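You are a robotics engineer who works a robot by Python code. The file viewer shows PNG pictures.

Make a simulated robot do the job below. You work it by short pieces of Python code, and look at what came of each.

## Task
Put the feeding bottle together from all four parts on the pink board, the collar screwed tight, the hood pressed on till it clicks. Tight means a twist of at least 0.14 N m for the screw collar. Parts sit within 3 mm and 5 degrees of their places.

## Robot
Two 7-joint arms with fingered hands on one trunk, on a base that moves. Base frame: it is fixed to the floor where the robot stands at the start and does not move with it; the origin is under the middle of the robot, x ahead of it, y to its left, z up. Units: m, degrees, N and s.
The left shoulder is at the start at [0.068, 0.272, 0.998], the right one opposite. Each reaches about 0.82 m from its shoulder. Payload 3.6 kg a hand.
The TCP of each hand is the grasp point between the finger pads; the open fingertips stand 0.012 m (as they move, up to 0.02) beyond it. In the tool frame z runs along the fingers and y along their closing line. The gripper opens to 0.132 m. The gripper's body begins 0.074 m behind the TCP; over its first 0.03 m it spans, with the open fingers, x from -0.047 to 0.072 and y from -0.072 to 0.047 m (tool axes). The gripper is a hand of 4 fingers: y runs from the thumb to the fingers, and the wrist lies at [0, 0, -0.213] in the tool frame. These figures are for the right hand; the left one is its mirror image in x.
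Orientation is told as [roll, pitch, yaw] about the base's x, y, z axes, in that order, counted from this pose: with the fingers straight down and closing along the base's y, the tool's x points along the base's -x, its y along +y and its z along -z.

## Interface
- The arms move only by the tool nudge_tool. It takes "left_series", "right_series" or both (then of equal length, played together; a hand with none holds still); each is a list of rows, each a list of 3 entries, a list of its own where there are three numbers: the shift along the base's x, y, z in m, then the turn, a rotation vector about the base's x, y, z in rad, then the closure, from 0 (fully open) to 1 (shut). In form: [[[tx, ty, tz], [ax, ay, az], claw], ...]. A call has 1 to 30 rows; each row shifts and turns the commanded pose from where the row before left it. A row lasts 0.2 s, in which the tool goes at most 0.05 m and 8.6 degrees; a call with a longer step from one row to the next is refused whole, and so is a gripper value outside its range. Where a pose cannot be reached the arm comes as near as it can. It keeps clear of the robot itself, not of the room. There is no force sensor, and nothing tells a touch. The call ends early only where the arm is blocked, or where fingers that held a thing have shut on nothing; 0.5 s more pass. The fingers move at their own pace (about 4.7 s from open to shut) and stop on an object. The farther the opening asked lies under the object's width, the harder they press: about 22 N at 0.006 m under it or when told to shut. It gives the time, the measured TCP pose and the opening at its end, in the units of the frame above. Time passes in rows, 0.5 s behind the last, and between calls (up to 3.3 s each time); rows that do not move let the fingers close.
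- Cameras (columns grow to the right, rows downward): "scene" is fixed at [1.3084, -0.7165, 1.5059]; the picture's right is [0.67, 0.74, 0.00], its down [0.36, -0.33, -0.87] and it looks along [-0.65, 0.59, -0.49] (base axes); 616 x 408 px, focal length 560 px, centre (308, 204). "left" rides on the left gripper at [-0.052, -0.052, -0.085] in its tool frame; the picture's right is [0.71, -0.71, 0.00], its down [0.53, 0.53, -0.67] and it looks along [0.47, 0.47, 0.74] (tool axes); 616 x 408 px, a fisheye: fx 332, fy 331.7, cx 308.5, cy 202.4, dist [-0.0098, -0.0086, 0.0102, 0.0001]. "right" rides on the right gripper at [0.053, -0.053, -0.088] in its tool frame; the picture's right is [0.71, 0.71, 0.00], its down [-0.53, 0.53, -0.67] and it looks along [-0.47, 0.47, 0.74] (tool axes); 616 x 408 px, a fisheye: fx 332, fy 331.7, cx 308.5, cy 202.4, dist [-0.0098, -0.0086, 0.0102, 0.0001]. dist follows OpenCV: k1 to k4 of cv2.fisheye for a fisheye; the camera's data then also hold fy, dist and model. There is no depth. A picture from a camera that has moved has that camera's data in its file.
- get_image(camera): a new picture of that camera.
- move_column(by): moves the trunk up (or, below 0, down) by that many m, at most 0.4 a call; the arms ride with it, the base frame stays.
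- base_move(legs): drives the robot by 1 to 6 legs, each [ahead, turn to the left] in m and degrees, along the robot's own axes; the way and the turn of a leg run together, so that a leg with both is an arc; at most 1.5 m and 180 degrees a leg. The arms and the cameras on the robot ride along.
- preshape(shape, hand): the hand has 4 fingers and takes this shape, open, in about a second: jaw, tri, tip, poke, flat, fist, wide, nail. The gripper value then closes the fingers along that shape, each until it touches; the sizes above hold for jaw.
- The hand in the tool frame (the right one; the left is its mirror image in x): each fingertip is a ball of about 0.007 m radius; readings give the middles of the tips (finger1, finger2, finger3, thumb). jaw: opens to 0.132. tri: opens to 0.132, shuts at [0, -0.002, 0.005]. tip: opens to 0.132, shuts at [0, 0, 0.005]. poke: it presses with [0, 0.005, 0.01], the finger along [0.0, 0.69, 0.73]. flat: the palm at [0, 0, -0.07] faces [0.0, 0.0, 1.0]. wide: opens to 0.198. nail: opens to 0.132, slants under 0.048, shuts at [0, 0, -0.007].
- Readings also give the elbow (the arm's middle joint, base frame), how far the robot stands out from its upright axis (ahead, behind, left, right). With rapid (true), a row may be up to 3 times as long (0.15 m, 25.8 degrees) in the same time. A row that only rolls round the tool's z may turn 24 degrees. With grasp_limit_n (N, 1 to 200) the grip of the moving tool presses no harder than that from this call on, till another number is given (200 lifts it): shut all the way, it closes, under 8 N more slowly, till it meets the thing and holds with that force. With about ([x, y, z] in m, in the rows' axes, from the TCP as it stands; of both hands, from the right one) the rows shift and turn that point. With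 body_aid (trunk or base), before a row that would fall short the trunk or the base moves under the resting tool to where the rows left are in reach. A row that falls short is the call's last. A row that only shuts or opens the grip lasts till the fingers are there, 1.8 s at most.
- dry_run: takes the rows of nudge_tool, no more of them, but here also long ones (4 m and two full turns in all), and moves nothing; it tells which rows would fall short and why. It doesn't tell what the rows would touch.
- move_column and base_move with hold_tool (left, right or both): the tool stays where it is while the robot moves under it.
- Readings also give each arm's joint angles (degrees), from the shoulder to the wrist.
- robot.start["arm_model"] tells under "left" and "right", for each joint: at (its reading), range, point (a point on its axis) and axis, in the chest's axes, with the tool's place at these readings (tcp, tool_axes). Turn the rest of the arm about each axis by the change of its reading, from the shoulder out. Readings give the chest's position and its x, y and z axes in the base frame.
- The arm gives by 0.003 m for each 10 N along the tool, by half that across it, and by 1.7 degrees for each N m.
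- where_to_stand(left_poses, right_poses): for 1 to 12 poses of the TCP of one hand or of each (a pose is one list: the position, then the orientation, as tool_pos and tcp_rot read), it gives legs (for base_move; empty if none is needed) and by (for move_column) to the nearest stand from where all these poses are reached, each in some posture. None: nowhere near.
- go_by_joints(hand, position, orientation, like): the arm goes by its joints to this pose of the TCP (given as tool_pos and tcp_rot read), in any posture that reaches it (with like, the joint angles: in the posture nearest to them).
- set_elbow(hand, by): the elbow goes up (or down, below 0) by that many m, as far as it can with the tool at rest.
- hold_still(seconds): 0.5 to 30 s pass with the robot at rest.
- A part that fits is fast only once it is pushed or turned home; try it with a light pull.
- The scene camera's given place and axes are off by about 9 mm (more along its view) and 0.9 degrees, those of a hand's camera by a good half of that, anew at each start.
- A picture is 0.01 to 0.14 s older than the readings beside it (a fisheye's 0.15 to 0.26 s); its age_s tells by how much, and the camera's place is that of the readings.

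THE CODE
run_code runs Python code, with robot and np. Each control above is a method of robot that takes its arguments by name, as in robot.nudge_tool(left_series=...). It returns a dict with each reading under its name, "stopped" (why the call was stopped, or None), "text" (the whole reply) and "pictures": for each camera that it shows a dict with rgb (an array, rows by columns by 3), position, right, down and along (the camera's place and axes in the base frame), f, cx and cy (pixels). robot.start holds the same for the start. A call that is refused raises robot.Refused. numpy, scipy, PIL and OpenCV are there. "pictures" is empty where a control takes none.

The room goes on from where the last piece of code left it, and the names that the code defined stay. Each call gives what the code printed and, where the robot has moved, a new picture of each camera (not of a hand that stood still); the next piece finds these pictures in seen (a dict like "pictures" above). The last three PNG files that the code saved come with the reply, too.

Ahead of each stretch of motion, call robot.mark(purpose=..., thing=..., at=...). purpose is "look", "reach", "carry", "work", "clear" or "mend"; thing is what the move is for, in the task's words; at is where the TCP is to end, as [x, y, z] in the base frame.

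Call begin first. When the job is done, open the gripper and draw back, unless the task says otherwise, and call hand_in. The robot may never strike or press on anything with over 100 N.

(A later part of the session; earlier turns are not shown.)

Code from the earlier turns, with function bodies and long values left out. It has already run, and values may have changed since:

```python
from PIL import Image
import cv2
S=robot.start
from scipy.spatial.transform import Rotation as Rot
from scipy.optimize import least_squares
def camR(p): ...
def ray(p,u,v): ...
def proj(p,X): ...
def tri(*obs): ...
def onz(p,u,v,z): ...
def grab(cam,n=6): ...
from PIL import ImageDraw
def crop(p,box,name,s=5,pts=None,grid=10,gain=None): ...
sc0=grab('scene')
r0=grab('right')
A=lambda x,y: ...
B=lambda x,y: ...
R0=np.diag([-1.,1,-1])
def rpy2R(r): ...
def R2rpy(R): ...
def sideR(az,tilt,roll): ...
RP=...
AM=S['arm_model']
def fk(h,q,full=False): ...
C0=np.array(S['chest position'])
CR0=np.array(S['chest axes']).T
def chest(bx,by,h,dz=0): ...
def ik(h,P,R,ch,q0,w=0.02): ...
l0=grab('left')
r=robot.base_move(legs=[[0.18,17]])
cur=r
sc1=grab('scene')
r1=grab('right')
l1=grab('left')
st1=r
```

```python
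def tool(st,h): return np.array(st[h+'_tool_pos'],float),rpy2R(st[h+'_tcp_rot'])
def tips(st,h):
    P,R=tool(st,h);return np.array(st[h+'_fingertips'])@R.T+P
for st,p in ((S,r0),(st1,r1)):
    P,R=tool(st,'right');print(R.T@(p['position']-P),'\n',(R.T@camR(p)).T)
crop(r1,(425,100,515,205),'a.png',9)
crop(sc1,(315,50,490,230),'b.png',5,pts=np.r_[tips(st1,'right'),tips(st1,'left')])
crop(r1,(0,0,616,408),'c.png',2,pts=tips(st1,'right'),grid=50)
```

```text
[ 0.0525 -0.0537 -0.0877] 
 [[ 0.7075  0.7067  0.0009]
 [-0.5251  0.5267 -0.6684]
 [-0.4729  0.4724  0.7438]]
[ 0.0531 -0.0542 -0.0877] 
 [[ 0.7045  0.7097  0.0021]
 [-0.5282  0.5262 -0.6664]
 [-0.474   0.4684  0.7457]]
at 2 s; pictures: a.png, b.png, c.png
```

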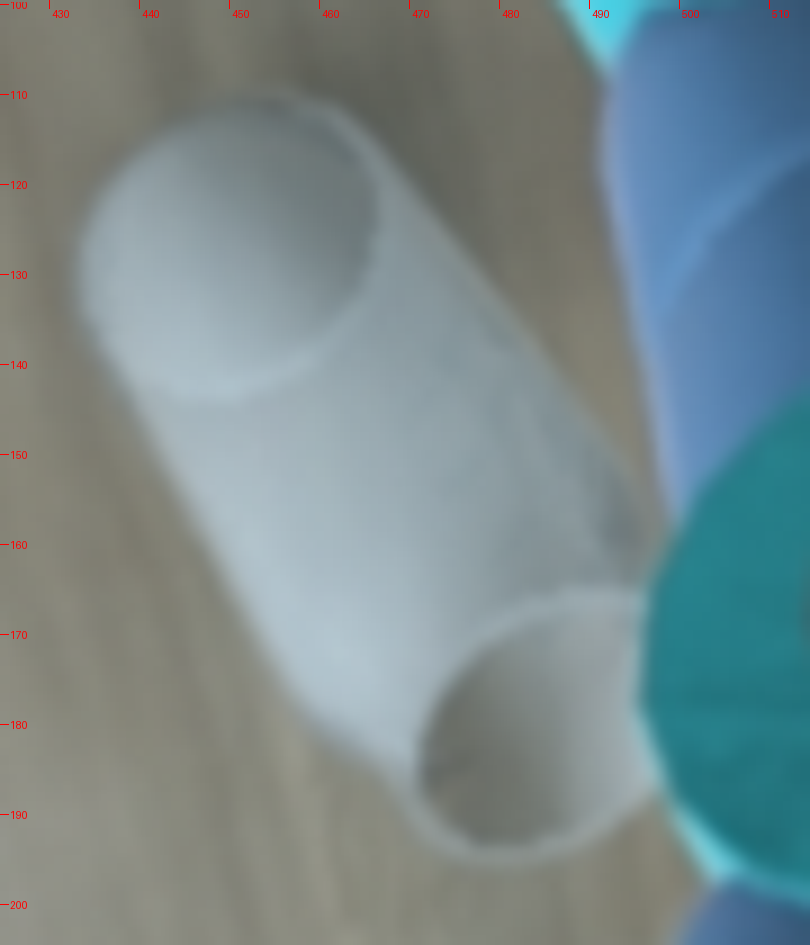

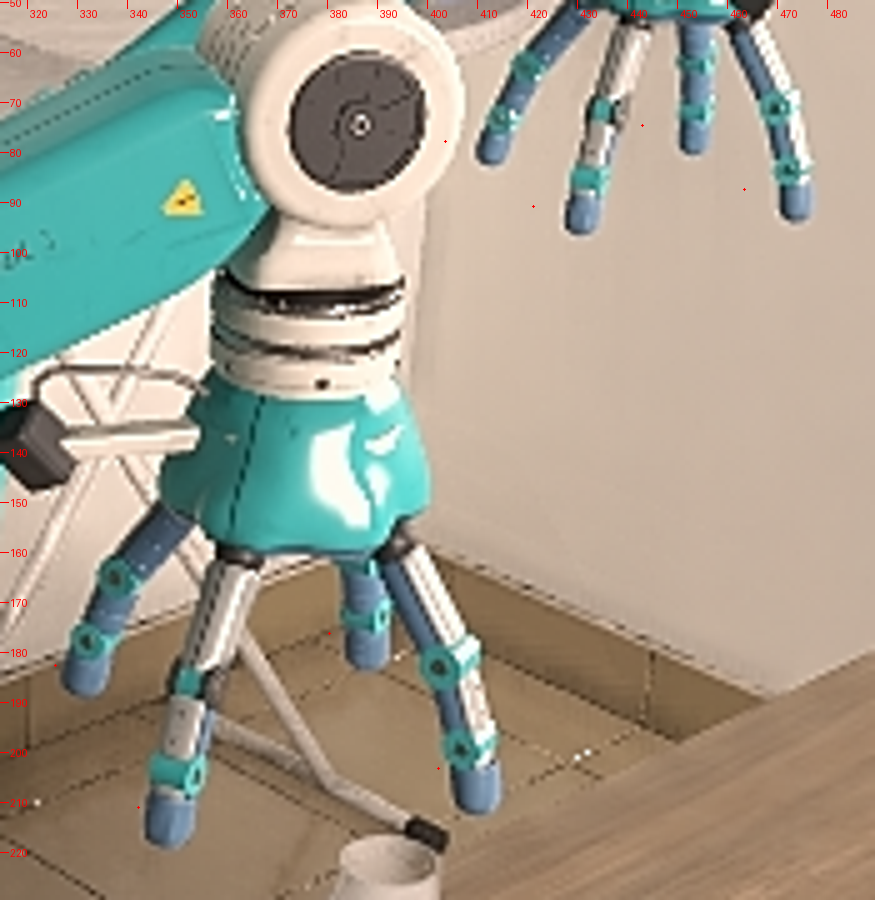

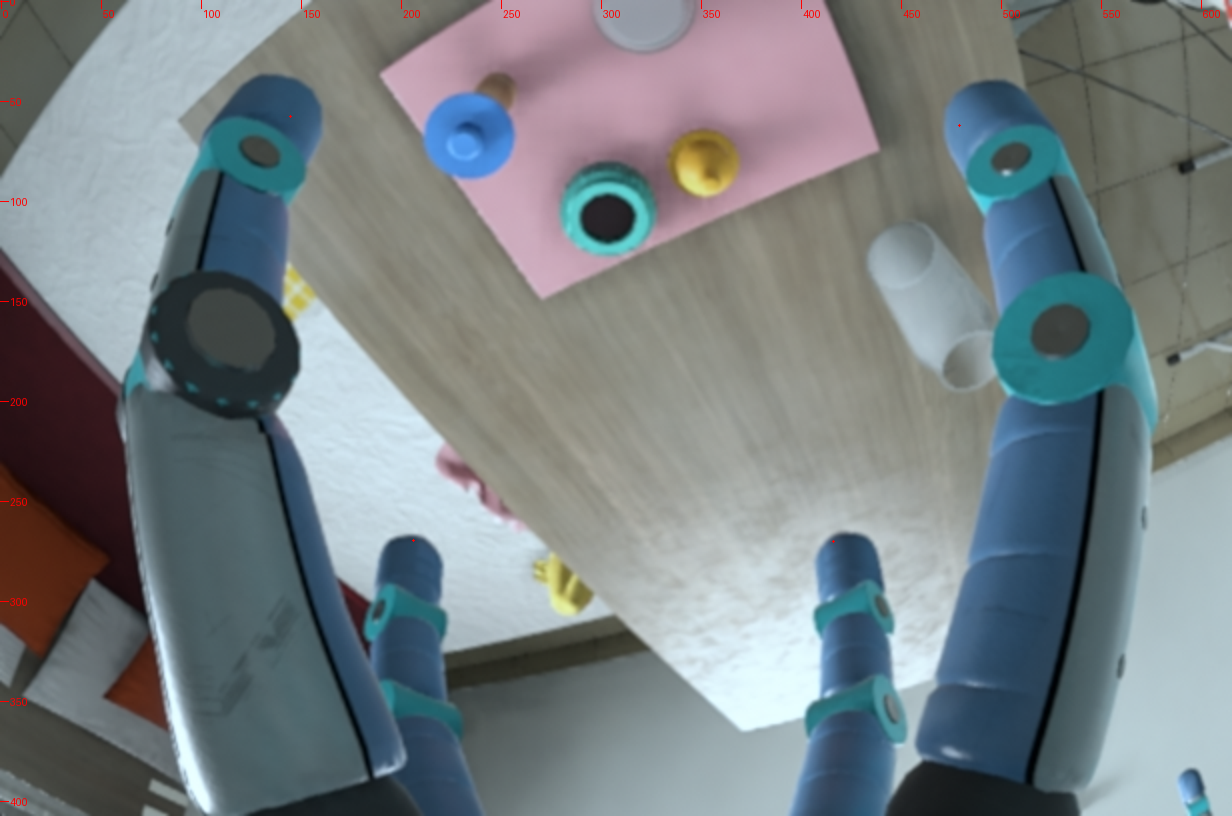

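```python
def rv(v): return cv2.Rodrigues(np.asarray(v,float))[0]
def corr(p,c):
    q=dict(p);R=camR(p);u,_,vt=np.linalg.svd(R);R=u@vt
    q['position']=np.array(p['position'])+R@c[:3];R=R@rv(c[3:6]);q['right'],q['down'],q['along']=R.T;return q
V={'sc0':(sc0,'scene'),'sc1':(sc1,'scene'),'r0':(r0,'right'),'r1':(r1,'right'),'l1':(l1,'left')}
def cz(ox,oy,s): return lambda x,y:(ox+x/s-.5,oy+y/s-.5)
TIP=[]  # view, state, hand, idx, uv
c=cz(315,50,5)
for i,xy in enumerate([(85,675),(367,650),(478,791),(169,824)]): TIP.append(('sc1',st1,'right',i,c(*xy),.5))
for i,xy in enumerate([(796,204),(694,139),(491,149),(582,218)]): TIP.append(('sc1',st1,'left',i,c(*xy),.5))
c=cz(125,30,5)
for i,xy in enumerate([(298,673),(574,684),(519,816),(213,803)]): TIP.append(('sc0',S,'right',i,c(*xy),.5))
c=cz(0,0,2)
for i,xy in enumerate([(990,124),(848,563),(411,566),(274,120)]): TIP.append(('r1',st1,'right',i,c(*xy),2))
PT=[]
a=cz(285,205,5);b=cz(200,130,4);c=cz(140,0,3)
for n,x,y,z in [('c1',(49,557),(443,40),None),('c2',(376,375),(766,326),(900,226)),('c3',(839,675),(356,585),(392,450)),('c4',(508,925),(41,401),(149,111)),('knob',(508,560),(173,578),(277,216)),('disc',(507,586),(176,556),(284,204)),('ctop',(623,572),(398,520),(492,328)),('htop',(290,543),(338,338),None),('bbot',(519,318),(862,424),(931,382)),('tfl',(497,529),(511,418),(636,245))]:
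    PT.append((n,'sc0',a(*x)));PT.append((n,'r0',b(*y)))
    if z:PT.append((n,'r1',c(*z)))
PT+=[('btop','sc0',(392.2,221.3)),('btop','r1',(486,180.3)),('tc','sc0',(236,301.5)),('tc','r0',(349,46))]
X={'scene':np.zeros(6),'right':np.zeros(6),'left':np.zeros(6),'tipdz':np.zeros(2)}
for n in set(p[0] for p in PT): X[n]=tri(*[(V[v][0],*uv) for m,v,uv in PT if m==n])[0]
def view(v,X_=None):
    X_=X if X_ is None else X_
    p,c=V[v];return corr(p,X_[c]+X_.get('n_'+v,0))
for v in ('r0','r1'): X['n_'+v]=np.zeros(6)
def base_res(X,W):
    r=[]
    r+=list(X['scene']/[.006,.006,.009,.012,.012,.012]);r+=list(X['tipdz']/.001)
    for h in ('left','right'): r+=list(X[h]/[.004,.004,.005,.007,.007,.007])
    for k in X:
        if k.startswith('n_'): r+=list(X[k]/[.0004,.0004,.0004,.0012,.0012,.0012])
    for v,st,h,i,uv,s in TIP:
        P,R=tool(st,h);t=np.array(st[h+'_fingertips'][i]);t=t+[0,0,X['tipdz'][0]]+X['tipdz'][1]*np.r_[t[:2]/np.linalg.norm(t[:2]),0]
        r+=list((proj(W[v],P+R@t)[0]-uv)/s)
    for n,v,uv in PT: r+=list((proj(W[v],X[n])[0]-uv)/.5)
    return r
def solve(resf,keys=None,**kw):
    keys=list(X) if keys is None else keys
    sz=np.cumsum([0]+[len(X[k]) for k in keys])
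    def un(x):
        Y=dict(X)
        for i,k in enumerate(keys): Y[k]=x[sz[i]:sz[i+1]]*1e-3
        return Y
    def f(x):
        Y=un(x);W={v:view(v,Y) for v in V};return np.array(resf(Y,W))
    s=least_squares(f,np.concatenate([X[k] for k in keys])*1e3,loss='soft_l1',f_scale=1.5,diff_step=None,max_nfev=kw.get('n',25),x_scale='jac')
    X.update({k:v.copy() for k,v in un(s.x).items()})
    sd=np.sqrt(np.diag(np.linalg.pinv(s.jac.T@s.jac)))
    print('rms',np.sqrt(np.mean(s.fun**2)).round(2),'max',np.abs(s.fun).max().round(1))
    return {k:sd[sz[i]:sz[i+1]] for i,k in enumerate(keys)},s
sd,s=solve(base_res)
for k in sorted(X): print(k,X[k],sd[k].round(1))
print(s.fun.round(1))
```

```text
rms 0.5 max 1.9
bbot [0.6365 0.1286 0.7498] [1.4 2.  2.2]
btop [0.6362 0.126  0.8768] [1.7 3.  2.8]
c1 [ 0.6296 -0.1477  0.7556] [1.1 1.1 1.8]
c2 [0.6298 0.0418 0.7557] [1.2 1.4 1.9]
c3 [0.8789 0.0404 0.757 ] [1.1 1.4 1.9]
c4 [ 0.8787 -0.1487  0.7564] [1.1 1.1 1.8]
ctop [ 0.8029 -0.0015  0.7813] [1.  1.2 1.8]
disc [ 0.8235 -0.0987  0.8432] [0.8 0.9 1.6]
htop [ 0.7241 -0.1068  0.8019] [1.1 1.1 1.7]
knob [ 0.8233 -0.0986  0.8545] [0.8 0.9 1.6]
left [ 0. -0. -0.  0. -0.  0.] [4. 4. 5. 7. 7. 7.]
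n_r0 [ 0.0001  0.0001  0.0001 -0.0002  0.0002  0.0001] [0.4 0.4 0.4 1.1 1.1 1.2]
n_r1 [-0.0001 -0.0001 -0.      0.0003 -0.0002 -0.    ] [0.4 0.4 0.4 1.1 1.1 1.1]
right [-0.001  -0.0026  0.0058  0.0064 -0.0017  0.003 ] [0.8 1.  1.2 2.3 3.2 2.8]
scene [-0.0012 -0.0071  0.0076 -0.0043 -0.0097 -0.0231] [2.  2.3 1.8 2.1 1.9 1.5]
tc [ 0.5051 -0.2055  0.7447] [1.2 1.2 2.2]
tfl [0.7376 0.0011 0.7602] [1.1 1.2 1.9]
tipdz [-0.0001  0.001 ] [1.  0.4]
[-0.2 -1.2  0.8 -0.4 -0.8 -1.9 -0.1  1.   0.  -0.  -0.   0.  -0.   0.  -0.2 -0.6  1.2  0.9 -0.2  0.4  0.3  0.2  0.1 -0.1  0.2  0.1 -0.3 -0.3 -0.1  0.3 -0.2
 -0.   0.8 -0.1  0.3 -0.9 -0.7 -0.2 -0.3 -0.   0.3  0.7 -0.1 -0.7  0.4  0.5 -0.5  0.5  0.1 -0.2 -0.1  0.  -0.3  0.4  0.4  0.2  0.1  1.   0.1 -0.1 -0.1 -0.7
 -0.5 -0.3 -0.3  0.2  0.1  0.2  0.4 -0.2  0.8  0.3 -0.5 -0.6  0.3  0.1 -0.   0.5  0.2 -0.4  0.  -0.6 -0.9 -1.4  0.1  0.7  0.6  0.3  0.1  0.7  0.1 -0.6  0.1
 -0.1  0.3 -0.1 -0.2 -0.1 -0.3  0.1  0.7  0.2 -0.4 -0.1 -0.3  0.3  0.1  0.3 -0.1 -0.  -1.4 -0.7  0.7  0.7  0.1 -0.7 -0.1 -0.7 -0.2  0.2  0.2 -0.2 -0.  -0.2
 -1.2  0.4  0.2  0.6]
at 2 s; pictures: none, as the robot has not moved
```

```python
from scipy.ndimage import map_coordinates,gaussian_filter1d
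def circ(c,r,n=48,a0=0,a1=360,R=np.eye(3)):
    a=np.radians(np.linspace(a0,a1,n,endpoint=False));return np.asarray(c)+np.c_[r*np.cos(a),r*np.sin(a),0*a]@R.T
def samp(p,uv):
    im=np.asarray(p['rgb'],float);return np.stack([map_coordinates(im[...,k],[uv[...,1],uv[...,0]],order=1,mode='nearest') for k in range(3)],-1)
def snap(p,uv,nn,k=2.5,thr=4):
    t=np.arange(-k-1.5,k+1.51,.1);c=samp(p,uv[:,None]+t[None,:,None]*nn[:,None])
    g=np.linalg.norm(gaussian_filter1d(c,6,axis=1,order=1),axis=2)*10
    m=np.abs(t)<=k;g=g[:,m];t=t[m];j=g.argmax(1);e=uv+t[j][:,None]*nn
    ok=(j>0)&(j<len(t)-1)&(g.max(1)>thr)&(e[:,0]>2)&(e[:,1]>2)&(e[:,0]<613)&(e[:,1]<405)
    return e,ok
def edges(p,c,r,k=2.5,n=48,a0=0,a1=360,thr=4,R=np.eye(3)):
    uv=proj(p,circ(c,r,n,a0,a1,R));u2=proj(p,circ(c,r,n,a0+.5,a1+.5,R));t=u2-uv;t/=np.linalg.norm(t,axis=1)[:,None]
    e,ok=snap(p,uv,np.c_[t[:,1],-t[:,0]],k,thr);return e[ok]
def rays(p,uv):
    uv=np.atleast_2d(uv).astype(float);x=(uv[:,0]-p['cx'])/p['f'];y=(uv[:,1]-p['cy'])/p.get('fy',p['f'])
    if p.get('model')=='fisheye':
        rd=np.hypot(x,y);k=p['dist'];t=rd.copy()
        for i in range(4): t=t-(t*(1+k[0]*t**2+k[1]*t**4+k[2]*t**6+k[3]*t**8)-rd)/(1+3*k[0]*t**2+5*k[1]*t**4+7*k[2]*t**6+9*k[3]*t**8)
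        d=np.c_[x/rd*np.sin(t),y/rd*np.sin(t),np.cos(t)]
    else: d=np.c_[x,y,np.ones_like(x)]
    d=d@camR(p).T;return d/np.linalg.norm(d,axis=1)[:,None]
def cres(p,uv,c,r,R=np.eye(3)):
    c=np.asarray(c);d=rays(p,uv)@R;o=(p['position']-c)@R;q=o+d*(-o[2]/d[:,2])[:,None];a=np.arctan2(q[:,1],q[:,0])
    f=lambda a:proj(p,c+np.c_[r*np.cos(a),r*np.sin(a),0*a]@R.T)
    u=f(a);t=f(a+.01)-u;t/=np.linalg.norm(t,axis=1)[:,None];return (uv-u)[:,0]*t[:,1]-(uv-u)[:,1]*t[:,0]
def show(p,box,name,s=5,pts=None,uv=None,grid=10,gain=None):
    crop(p,box,name,s,pts,grid,gain)
    if uv is not None:
        im=Image.open(name);d=ImageDraw.Draw(im)
        for u,v in uv:
            x=(u-box[0]+.5)*s;y=(v-box[1]+.5)*s;d.ellipse([x-1,y-1,x+1,y+1],fill='lime')
        im.save(name)
def fitc(vs,c,r,k=2):
    x=np.r_[c,r]
    for it in range(3):
        E=[(view(v),edges(view(v),x[:3],x[3],k)) for v in vs]
        s=least_squares(lambda y:np.concatenate([cres(p,e,y[:3]/1e3,y[3]/1e3) for p,e in E]),x*1e3,loss='cauchy',f_scale=.3);x=s.x/1e3
    return x,np.median(np.abs(s.fun)).round(2)
F={}
for n,r_ in [('disc',.022),('ctop',.0165),('btop',.019),('bbot',.026),('tfl',.022),('knob',.007),('htop',.019)]:
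    F[n],e=fitc(['sc1','r0','r1'] if n not in('btop',) else ['sc1','r1'],X[n],r_);print(n,F[n],e)
bx=[.636,.127]
def prof(c,L,n=60): return np.concatenate([circ([c[0],c[1],z],r,n) for r,z in L])
pb=prof(bx,[(.028,.748),(.028,.848),(.021,.86),(.021,.877)])
crop(view('sc1'),(360,208,420,283),'a.png',12,pts=pb)
crop(view('r1'),(425,100,515,205),'b.png',9,pts=pb)
pp=np.r_[prof(F['ctop'],[(.0275,.7565),(.0275,.773),(.025,.779),(.0165,.7813)]),prof(F['tfl'],[(.0215,.758),(.0155,.76),(.0155,.77),(.006,.788),(.006,.797)],30),prof(F['disc'],[(.021,.843),(.0075,.843),(.0075,.8535),(.012,.7565),(.012,.814)],30)]
crop(view('sc1'),(360,285,435,370),'c.png',12,pts=pp)
```

```text
disc [ 0.8236 -0.0989  0.8453  0.0221] 0.25
ctop [ 0.803  -0.0013  0.7816  0.0165] 0.18
btop [0.633  0.1301 0.873  0.0213] 0.25
bbot [0.6373 0.1292 0.7518 0.0264] 0.32
tfl [0.7374 0.0013 0.7578 0.0221] 0.35
knob [ 0.8232 -0.0973  0.8565  0.0071] 0.35
htop [ 0.7247 -0.1065  0.8026  0.0195] 0.22
at 2 s; pictures: a.png, b.png, c.png
```

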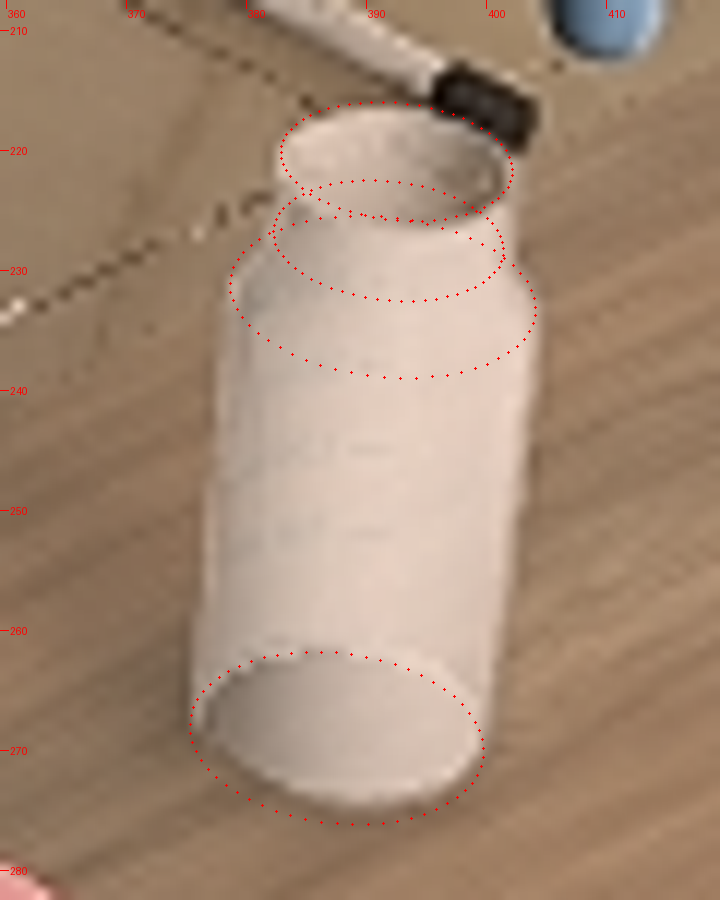

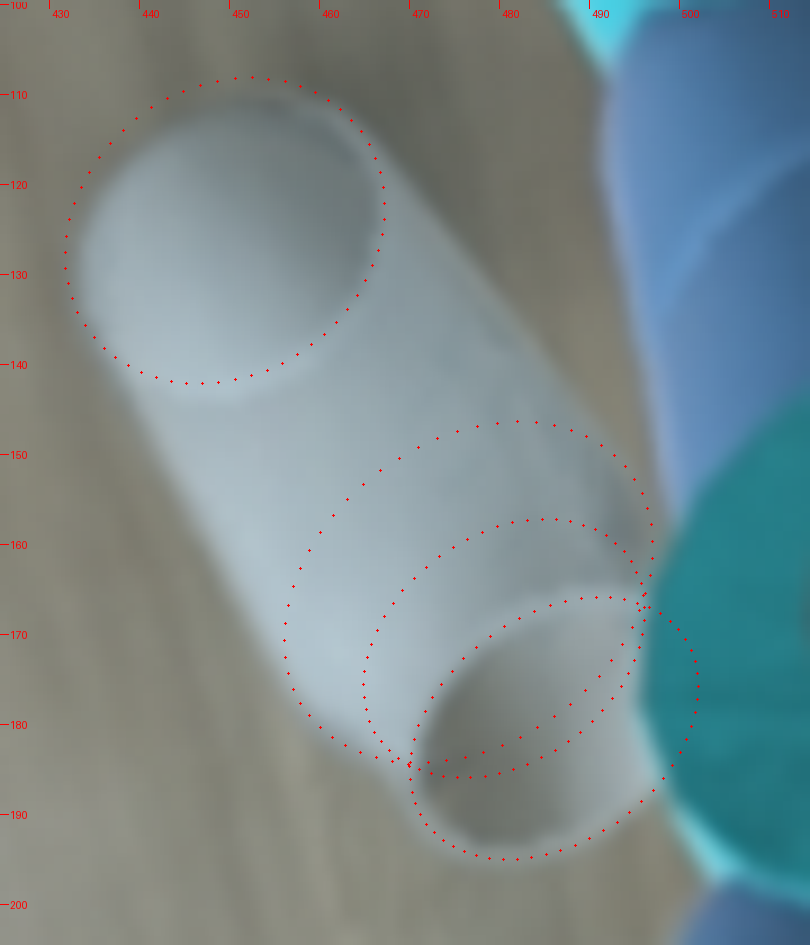

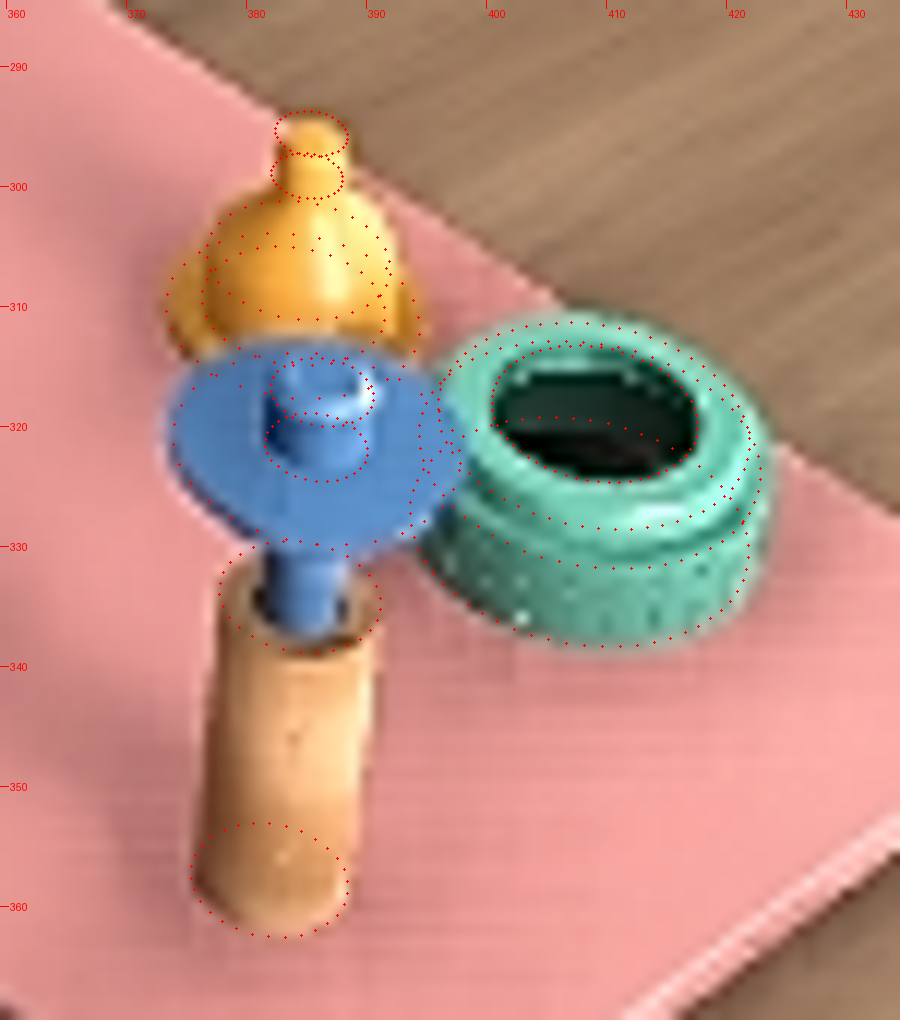

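```python
def chs(st): return np.array(st['chest position']),np.array(st['chest axes']).T
CMD={h:[*tool(st1,h),0.] for h in('left','right')}
def yawR(y): return rpy2R([0,0,y])
def ease(n): 
    t=np.arange(1,n+1)/n;return .35*t+.65*(t*t*(3-2*t))
def path(h,P,R=None,g=None,n=10,via=(),gfrac=1.,rfrac=1.,start=None):
    P0,Ra,g0=CMD[h] if start is None else start;R=Ra if R is None else R;g=g0 if g is None else g
    cp=np.array([P0,*via,P],float);w=Rot.from_matrix(R@Ra.T).as_rotvec();out=[]
    def bez(t):
        q=cp.copy()
        while len(q)>1:q=q[:-1]*(1-t)+q[1:]*t
        return q[0]
    ts=np.linspace(0,1,200);B_=np.array([bez(t) for t in ts]);L=np.r_[0,np.cumsum(np.linalg.norm(np.diff(B_,axis=0),axis=1)+1e-12)]
    for i,s in enumerate(ease(n)):
        out.append((bez(np.interp(s*L[-1],L,ts)),rv(w*min(1,s/rfrac))@Ra,g0+(g-g0)*min(1,(i+1)/n/gfrac)))
    return out
def rows(h,ps):
    P0,Ra,_=CMD[h];o=[]
    for P,R,g in ps:
        o.append([[float(x) for x in P-P0],[float(x) for x in Rot.from_matrix(R@Ra.T).as_rotvec()],float(g)]);P0,Ra=P,R
    return o
def brief(r,hs=('left','right')):
    print('stopped:',r['stopped'],'clock',r['clock'],'chest',r['chest position'])
    for h in hs: print(h,r[h+'_tool_pos'],r[h+'_tcp_rot'],'w',r[h+'_width'],'err',(np.array(r[h+'_tool_pos'])-CMD[h][0]).round(4),np.degrees(Rot.from_matrix(tool(r,h)[1]@CMD[h][1].T).as_rotvec()).round(2),'\n  q',r[h+'_joint angles'],'elbow',r[h+'_elbow'],'\n  tips',r[h+'_fingertips'])
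def go(left=None,right=None,dry=False,quiet=False,**kw):
    global cur
    a={h+'_series':rows(h,ps) for h,ps in(('left',left),('right',right)) if ps}
    if dry: print(robot.dry_run(**a)['text']);return
    r=robot.nudge_tool(**a,**kw);cur=r
    for h,ps in(('left',left),('right',right)):
        if ps: CMD[h]=list(ps[-1])
    if r['stopped']: print(r['text'])
    if not quiet: brief(r,[h for h,ps in(('left',left),('right',right)) if ps])
    return r
gw=lambda w:1-w/0.132
BOT=np.array([.636,.128])
for az in (-45,-65):
  for roll in (45,-135):
    R=sideR(az,8,roll);Pg=np.r_[BOT,.804];Pp=Pg-R[:,2]*.085+[0,0,.015]
    print(az,roll,'cam',R@[-.052,-.052,-.085],'angle',np.degrees(Rot.from_matrix(R@CMD['left'][1].T).magnitude()))
    for q0 in ([66,51,-85,121,-55,-31,0],[100,80,-100,120,-120,30,0],[31,21,-22,102,101,-52,0]):
        print('  ',*ik('left',Pp,R,chs(st1),np.array(q0,float),.001),'|',*ik('left',Pg,R,chs(st1),np.array(q0,float),.001))
    go(left=path('left',Pp,R,gw(.105),n=26),dry=True)
```

```text
-45 45 cam [-0.1115  0.0075  0.0118] angle 126.58831730911007
   [ 36.  51. -41. 133.  37. -25.  67.] 0.0 0.0 [0.24 0.55 0.8 ] | [ 42.  35. -46. 118.  34. -27.  62.] 0.0 0.0 [0.3  0.49 0.76]
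   [  45.   59.  -53.  133. -164.   20.  -87.] 0.0 0.0 [0.26 0.57 0.85] | [  51.   42.  -57.  119. -164.   22.  -93.] 0.0 0.0 [0.32 0.51 0.81]
   [ 24.  31. -23. 132.  55. -44.  36.] 0.0 0.0 [0.22 0.47 0.71] | [ 32.  22. -32. 118.  46. -39.  36.] 0.0 0.0 [0.27 0.43 0.71]
every row is in reach
left fingertips at the last pose, as now bent (base frame): [[0.548, 0.141, 0.883], [0.621, 0.214, 0.883], [0.611, 0.224, 0.781], [0.538, 0.151, 0.781]]
-45 -135 cam [-0.0075  0.1115  0.0118] angle 105.40157823920818
   [ 76.  67. -89. 134. -40. -26. -19.] 0.0 0.0 [0.31 0.58 0.96] | [ 78.  50. -89. 119. -35. -28. -23.] 0.0 0.0 [0.38 0.53 0.93]
   [ 73.  67. -86. 134. -37. -25. -23.] 0.0 0.0 [0.3  0.58 0.95] | [ 66.  48. -76. 119. -19. -23. -46.] 0.0 0.0 [0.36 0.53 0.88]
   [ 61.  65. -71. 134. 161.  20. 135.] 0.0 0.0 [0.28 0.58 0.91] | [ 66.  48. -76. 119. 161.  23. 134.] 0.0 0.0 [0.36 0.53 0.88]
every row is in reach
left fingertips at the last pose, as now bent (base frame): [[0.61, 0.224, 0.781], [0.538, 0.151, 0.781], [0.548, 0.141, 0.883], [0.621, 0.214, 0.883]]
-65 45 cam [-0.1022  0.0452  0.0118] angle 140.56476919192312
   [ 77.  66. -86. 114.  26.  20.  95.] 0.0 0.0 [0.31 0.58 0.97] | [ 75.  50. -83. 106.  29.  12.  90.] 0.0 0.0 [0.37 0.53 0.92]
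   [  80.   66.  -90.  114. -147.  -21.  -91.] 0.0 0.0 [0.32 0.58 0.98] | [  76.   51.  -84.  106. -148.  -12.  -93.] 0.0 0.0 [0.37 0.53 0.92]
   [ 32.  29. -15. 112.  95. -58.   1.] 0.0 0.0 [0.26 0.47 0.73] | [ 38.  23. -27. 104.  88. -49.   1.] 0.0 0.0 [0.3  0.43 0.73]
every row is in reach
left fingertips at the last pose, as now bent (base frame): [[0.558, 0.17, 0.883], [0.651, 0.214, 0.883], [0.645, 0.227, 0.781], [0.551, 0.183, 0.781]]
-65 -135 cam [0.0311 0.1074 0.0118] angle 95.09057715129197
   [ 56.  61. -58. 113. -32.  21. -33.] 0.0 0.0 [0.29 0.58 0.89] | [ 59.  46. -61. 105. -52.  16. -18.] 0.0 0.0 [0.34 0.52 0.85]
   [ 48.  56. -46. 113. -51.  27. -18.] 0.0 0.0 [0.28 0.57 0.85] | [  74.   50.  -81.  106. -158.  -11.   96.] 0.0 0.0 [0.37 0.53 0.92]
   [ 54.  60. -55. 113. 143. -22. 151.] 0.0 0.0 [0.28 0.57 0.88] | [ 62.  47. -65. 106. 139. -14. 152.] 0.0 0.0 [0.35 0.53 0.86]
every row is in reach
left fingertips at the last pose, as now bent (base frame): [[0.645, 0.227, 0.781], [0.551, 0.183, 0.781], [0.558, 0.17, 0.883], [0.651, 0.214, 0.883]]
at 2 s; pictures: scene
```

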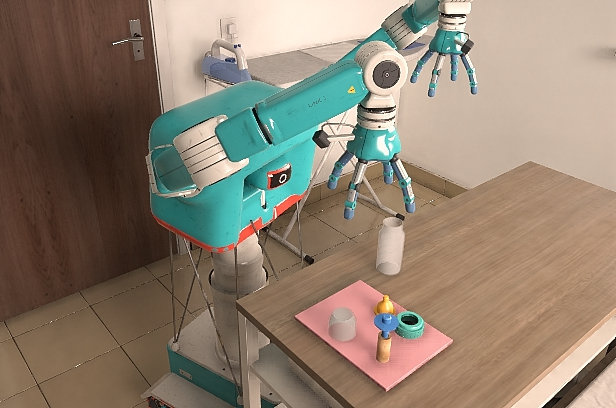

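```python
RL=sideR(-65,8,-135);Pg=np.r_[BOT,.804];Pp=Pg-RL[:,2]*.07+[0,0,.012]
VENT=np.array([.8235,-.0987])
pl=path('left',Pp,RL,gw(.108),n=17,via=[Pp-RL[:,2]*.08+[0,0,.08]])
pr=path('right',np.r_[VENT,.89],yawR(0),gw(.04),n=17,via=[np.r_[VENT,.98]])
robot.mark(purpose='reach',thing='the bottle (left hand) and the blue vent (right hand)',at=[*VENT,.89])
st2=go(pl,pr)
sc2=grab('scene');r2=grab('right');l2=grab('left')
V.update(sc2=(sc2,'scene'),r2=(r2,'right'),l2=(l2,'left'))
crop(view('sc2'),(300,170,470,340),'a.png',6,pts=np.r_[tips(st2,'right'),tips(st2,'left')])
crop(view('r2'),(0,0,616,408),'b.png',2,pts=np.r_[tips(st2,'right'),pp,pb],grid=50)
crop(view('l2'),(0,0,616,408),'c.png',2,pts=np.r_[tips(st2,'left'),tips(st2,'right'),pp,pb],grid=50)
```

```text
stopped: None clock 6.5 chest [0.207, 0.0242, 0.9693]
left [0.6053, 0.1904, 0.8282] [-78.7, 44.3, 33.1] w 0.1066 err [-0.0014 -0.0004  0.0025] [ 0.11 -0.1   0.14] 
  q [64.0, 61.6, -67.9, 113.6, -13.8, 16.1, -49.3] elbow [0.3039, 0.5721, 0.9106] 
  tips [[-0.0601, 0.0003, 0.0049], [-0.001, 0.0598, 0.0047], [0.0597, 0.0007, 0.0048], [-0.0002, -0.061, 0.0063]]
right [0.8219, -0.0985, 0.8914] [-0.4, -0.1, -0.1] w 0.0404 err [-0.0016  0.0002  0.0014] [-0.4 -0.1 -0.1] 
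  q [107.9, 58.9, -87.4, 70.3, 108.2, -92.4, -39.9] elbow [0.6154, -0.2982, 1.0891] 
  tips [[0.0261, -0.0002, 0.005], [0.0001, 0.0271, 0.0052], [-0.0265, 0.0001, 0.0051], [0.0005, -0.0266, 0.005]]
at 7 s; pictures: scene, right, left, a.png, b.png, c.png
```

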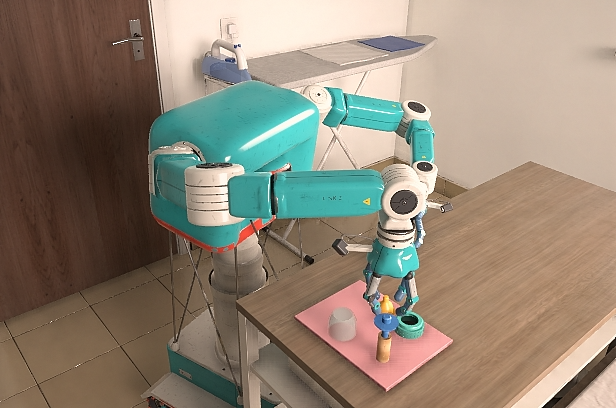

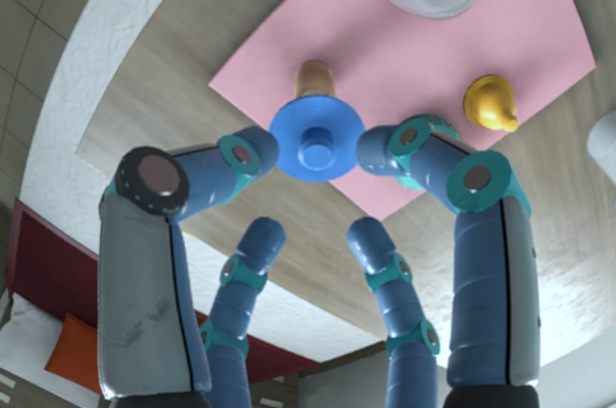

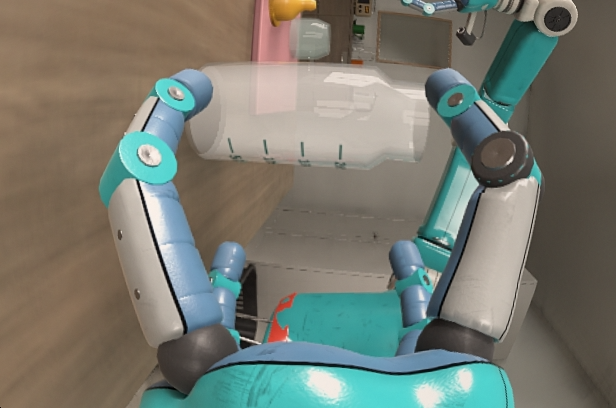

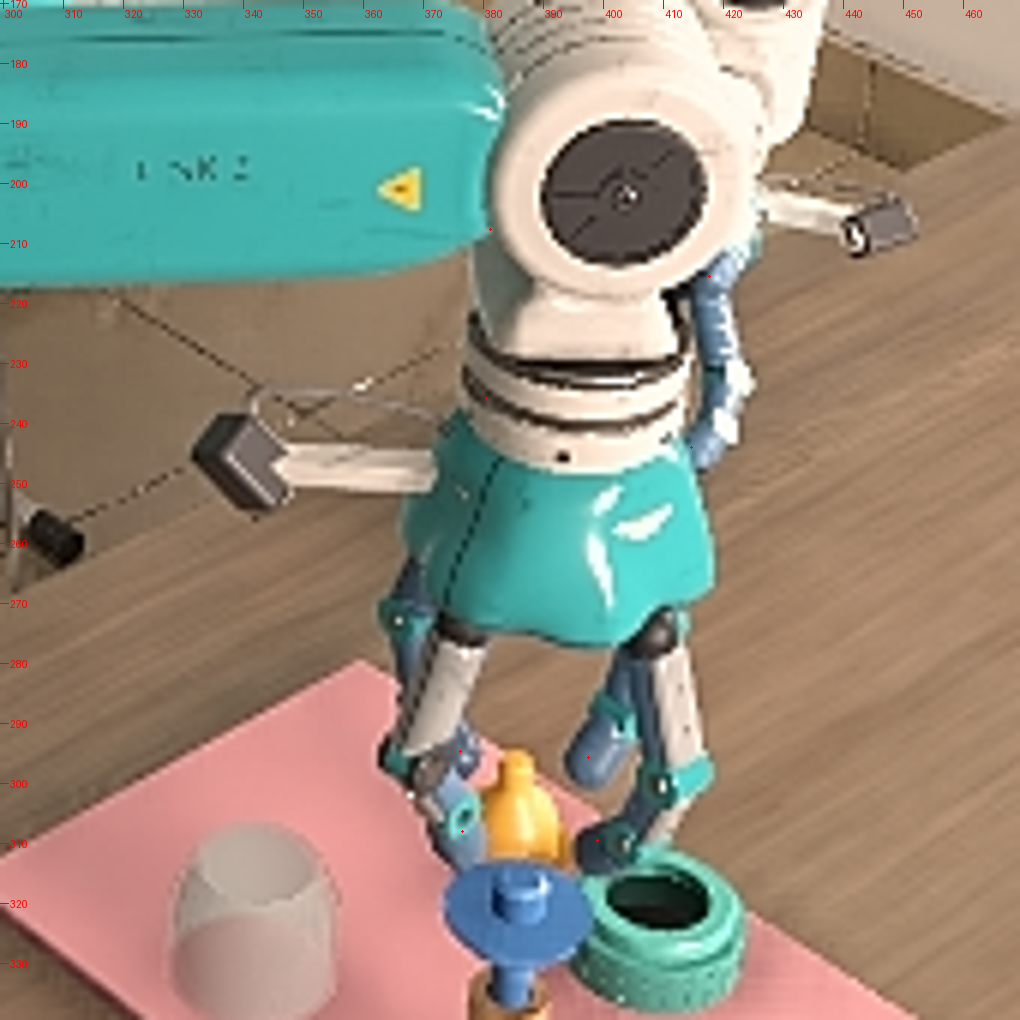

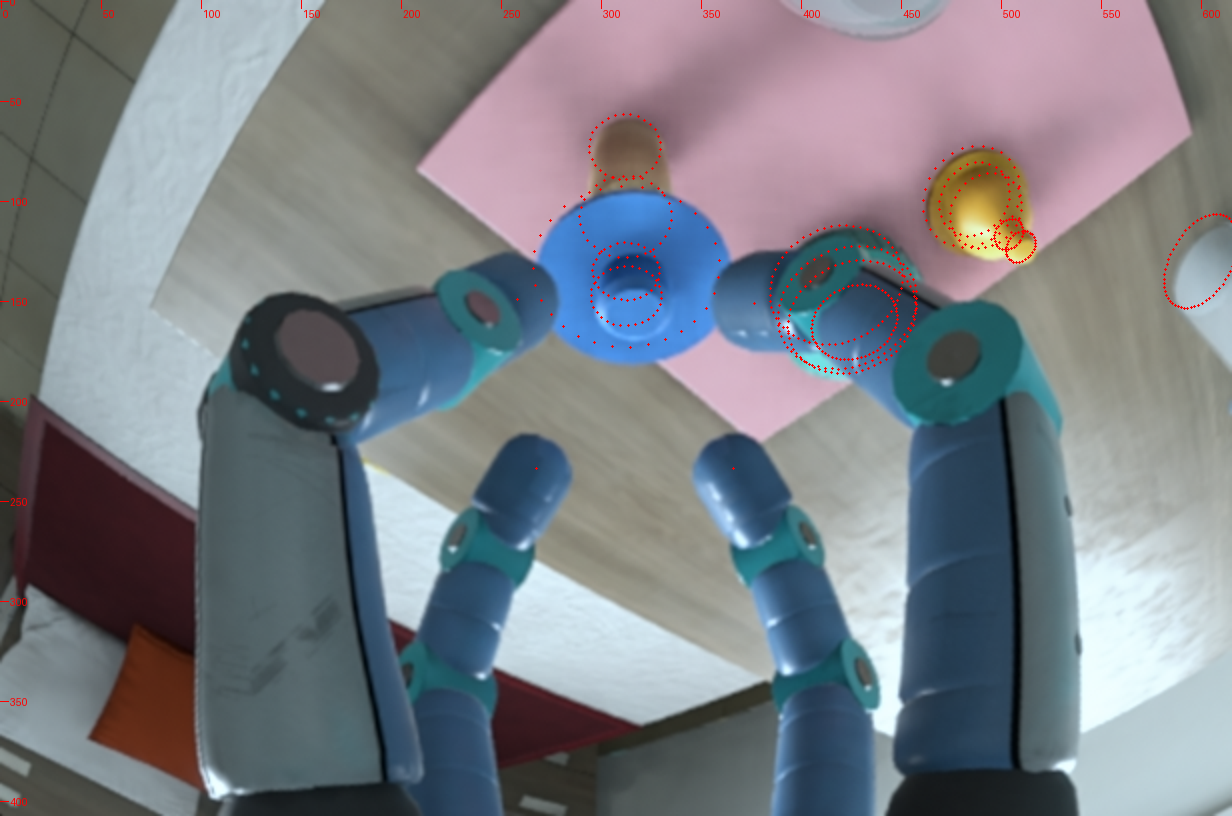

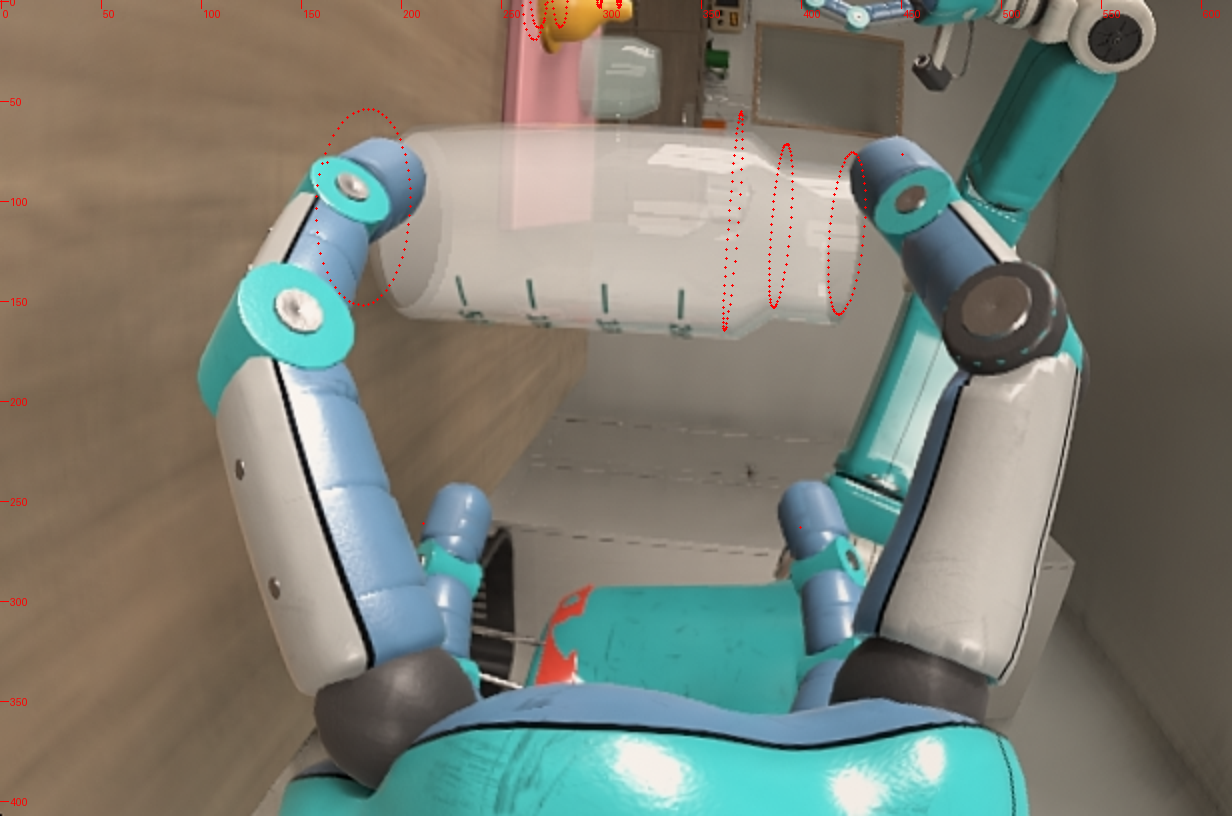

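```python
for h,L in (('right',((S,r0),(st1,r1),(st2,r2),(st2,seen['right']))),('left',((S,l0),(st1,l1),(st2,l2),(st2,seen['left'])))):
    for st,p in L:
        P,R=tool(st,h);print(h,R.T@(p['position']-P),np.degrees(Rot.from_matrix(R.T@camR(p)).as_rotvec()).round(2),p['position'])
print([ (k,v['position']) for k,v in st2['pictures'].items()])
print(robot.get_image(camera='left').keys())
crop(l2,(170,0,450,180),'a.png',4,gain=1)
crop(r2,(230,50,410,270),'b.png',5)
crop(l2,(190,220,450,300),'c.png',4)
```

```text
right [ 0.0525 -0.0537 -0.0877] [-39.71 -16.49  42.88] [ 0.4652 -0.3142  1.1528]
right [ 0.0531 -0.0542 -0.0877] [-39.51 -16.58  43.1 ] [ 0.7138 -0.151   1.1527]
right [ 0.0523 -0.0549 -0.0876] [-39.65 -16.43  42.88] [ 0.7694 -0.1527  0.9793]
right [ 0.0523 -0.0549 -0.0876] [-39.65 -16.43  42.88] [ 0.7694 -0.1527  0.9793]
left [-0.0536 -0.0515 -0.0844] [-39.82  16.47 -43.04] [0.5104 0.1749 1.2048]
left [-0.0525 -0.0533 -0.0848] [-39.71  16.41 -42.83] [0.6168 0.3302 1.2041]
left [-0.0518 -0.0525 -0.0841] [-39.7   16.42 -43.03] [0.6367 0.297  0.8407]
left [-0.0518 -0.0525 -0.0841] [-39.7   16.42 -43.03] [0.6367 0.297  0.8407]
[]
dict_keys(['stopped', 'text', 'taken', 'pictures'])
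at 7 s; pictures: a.png, b.png, c.png
```

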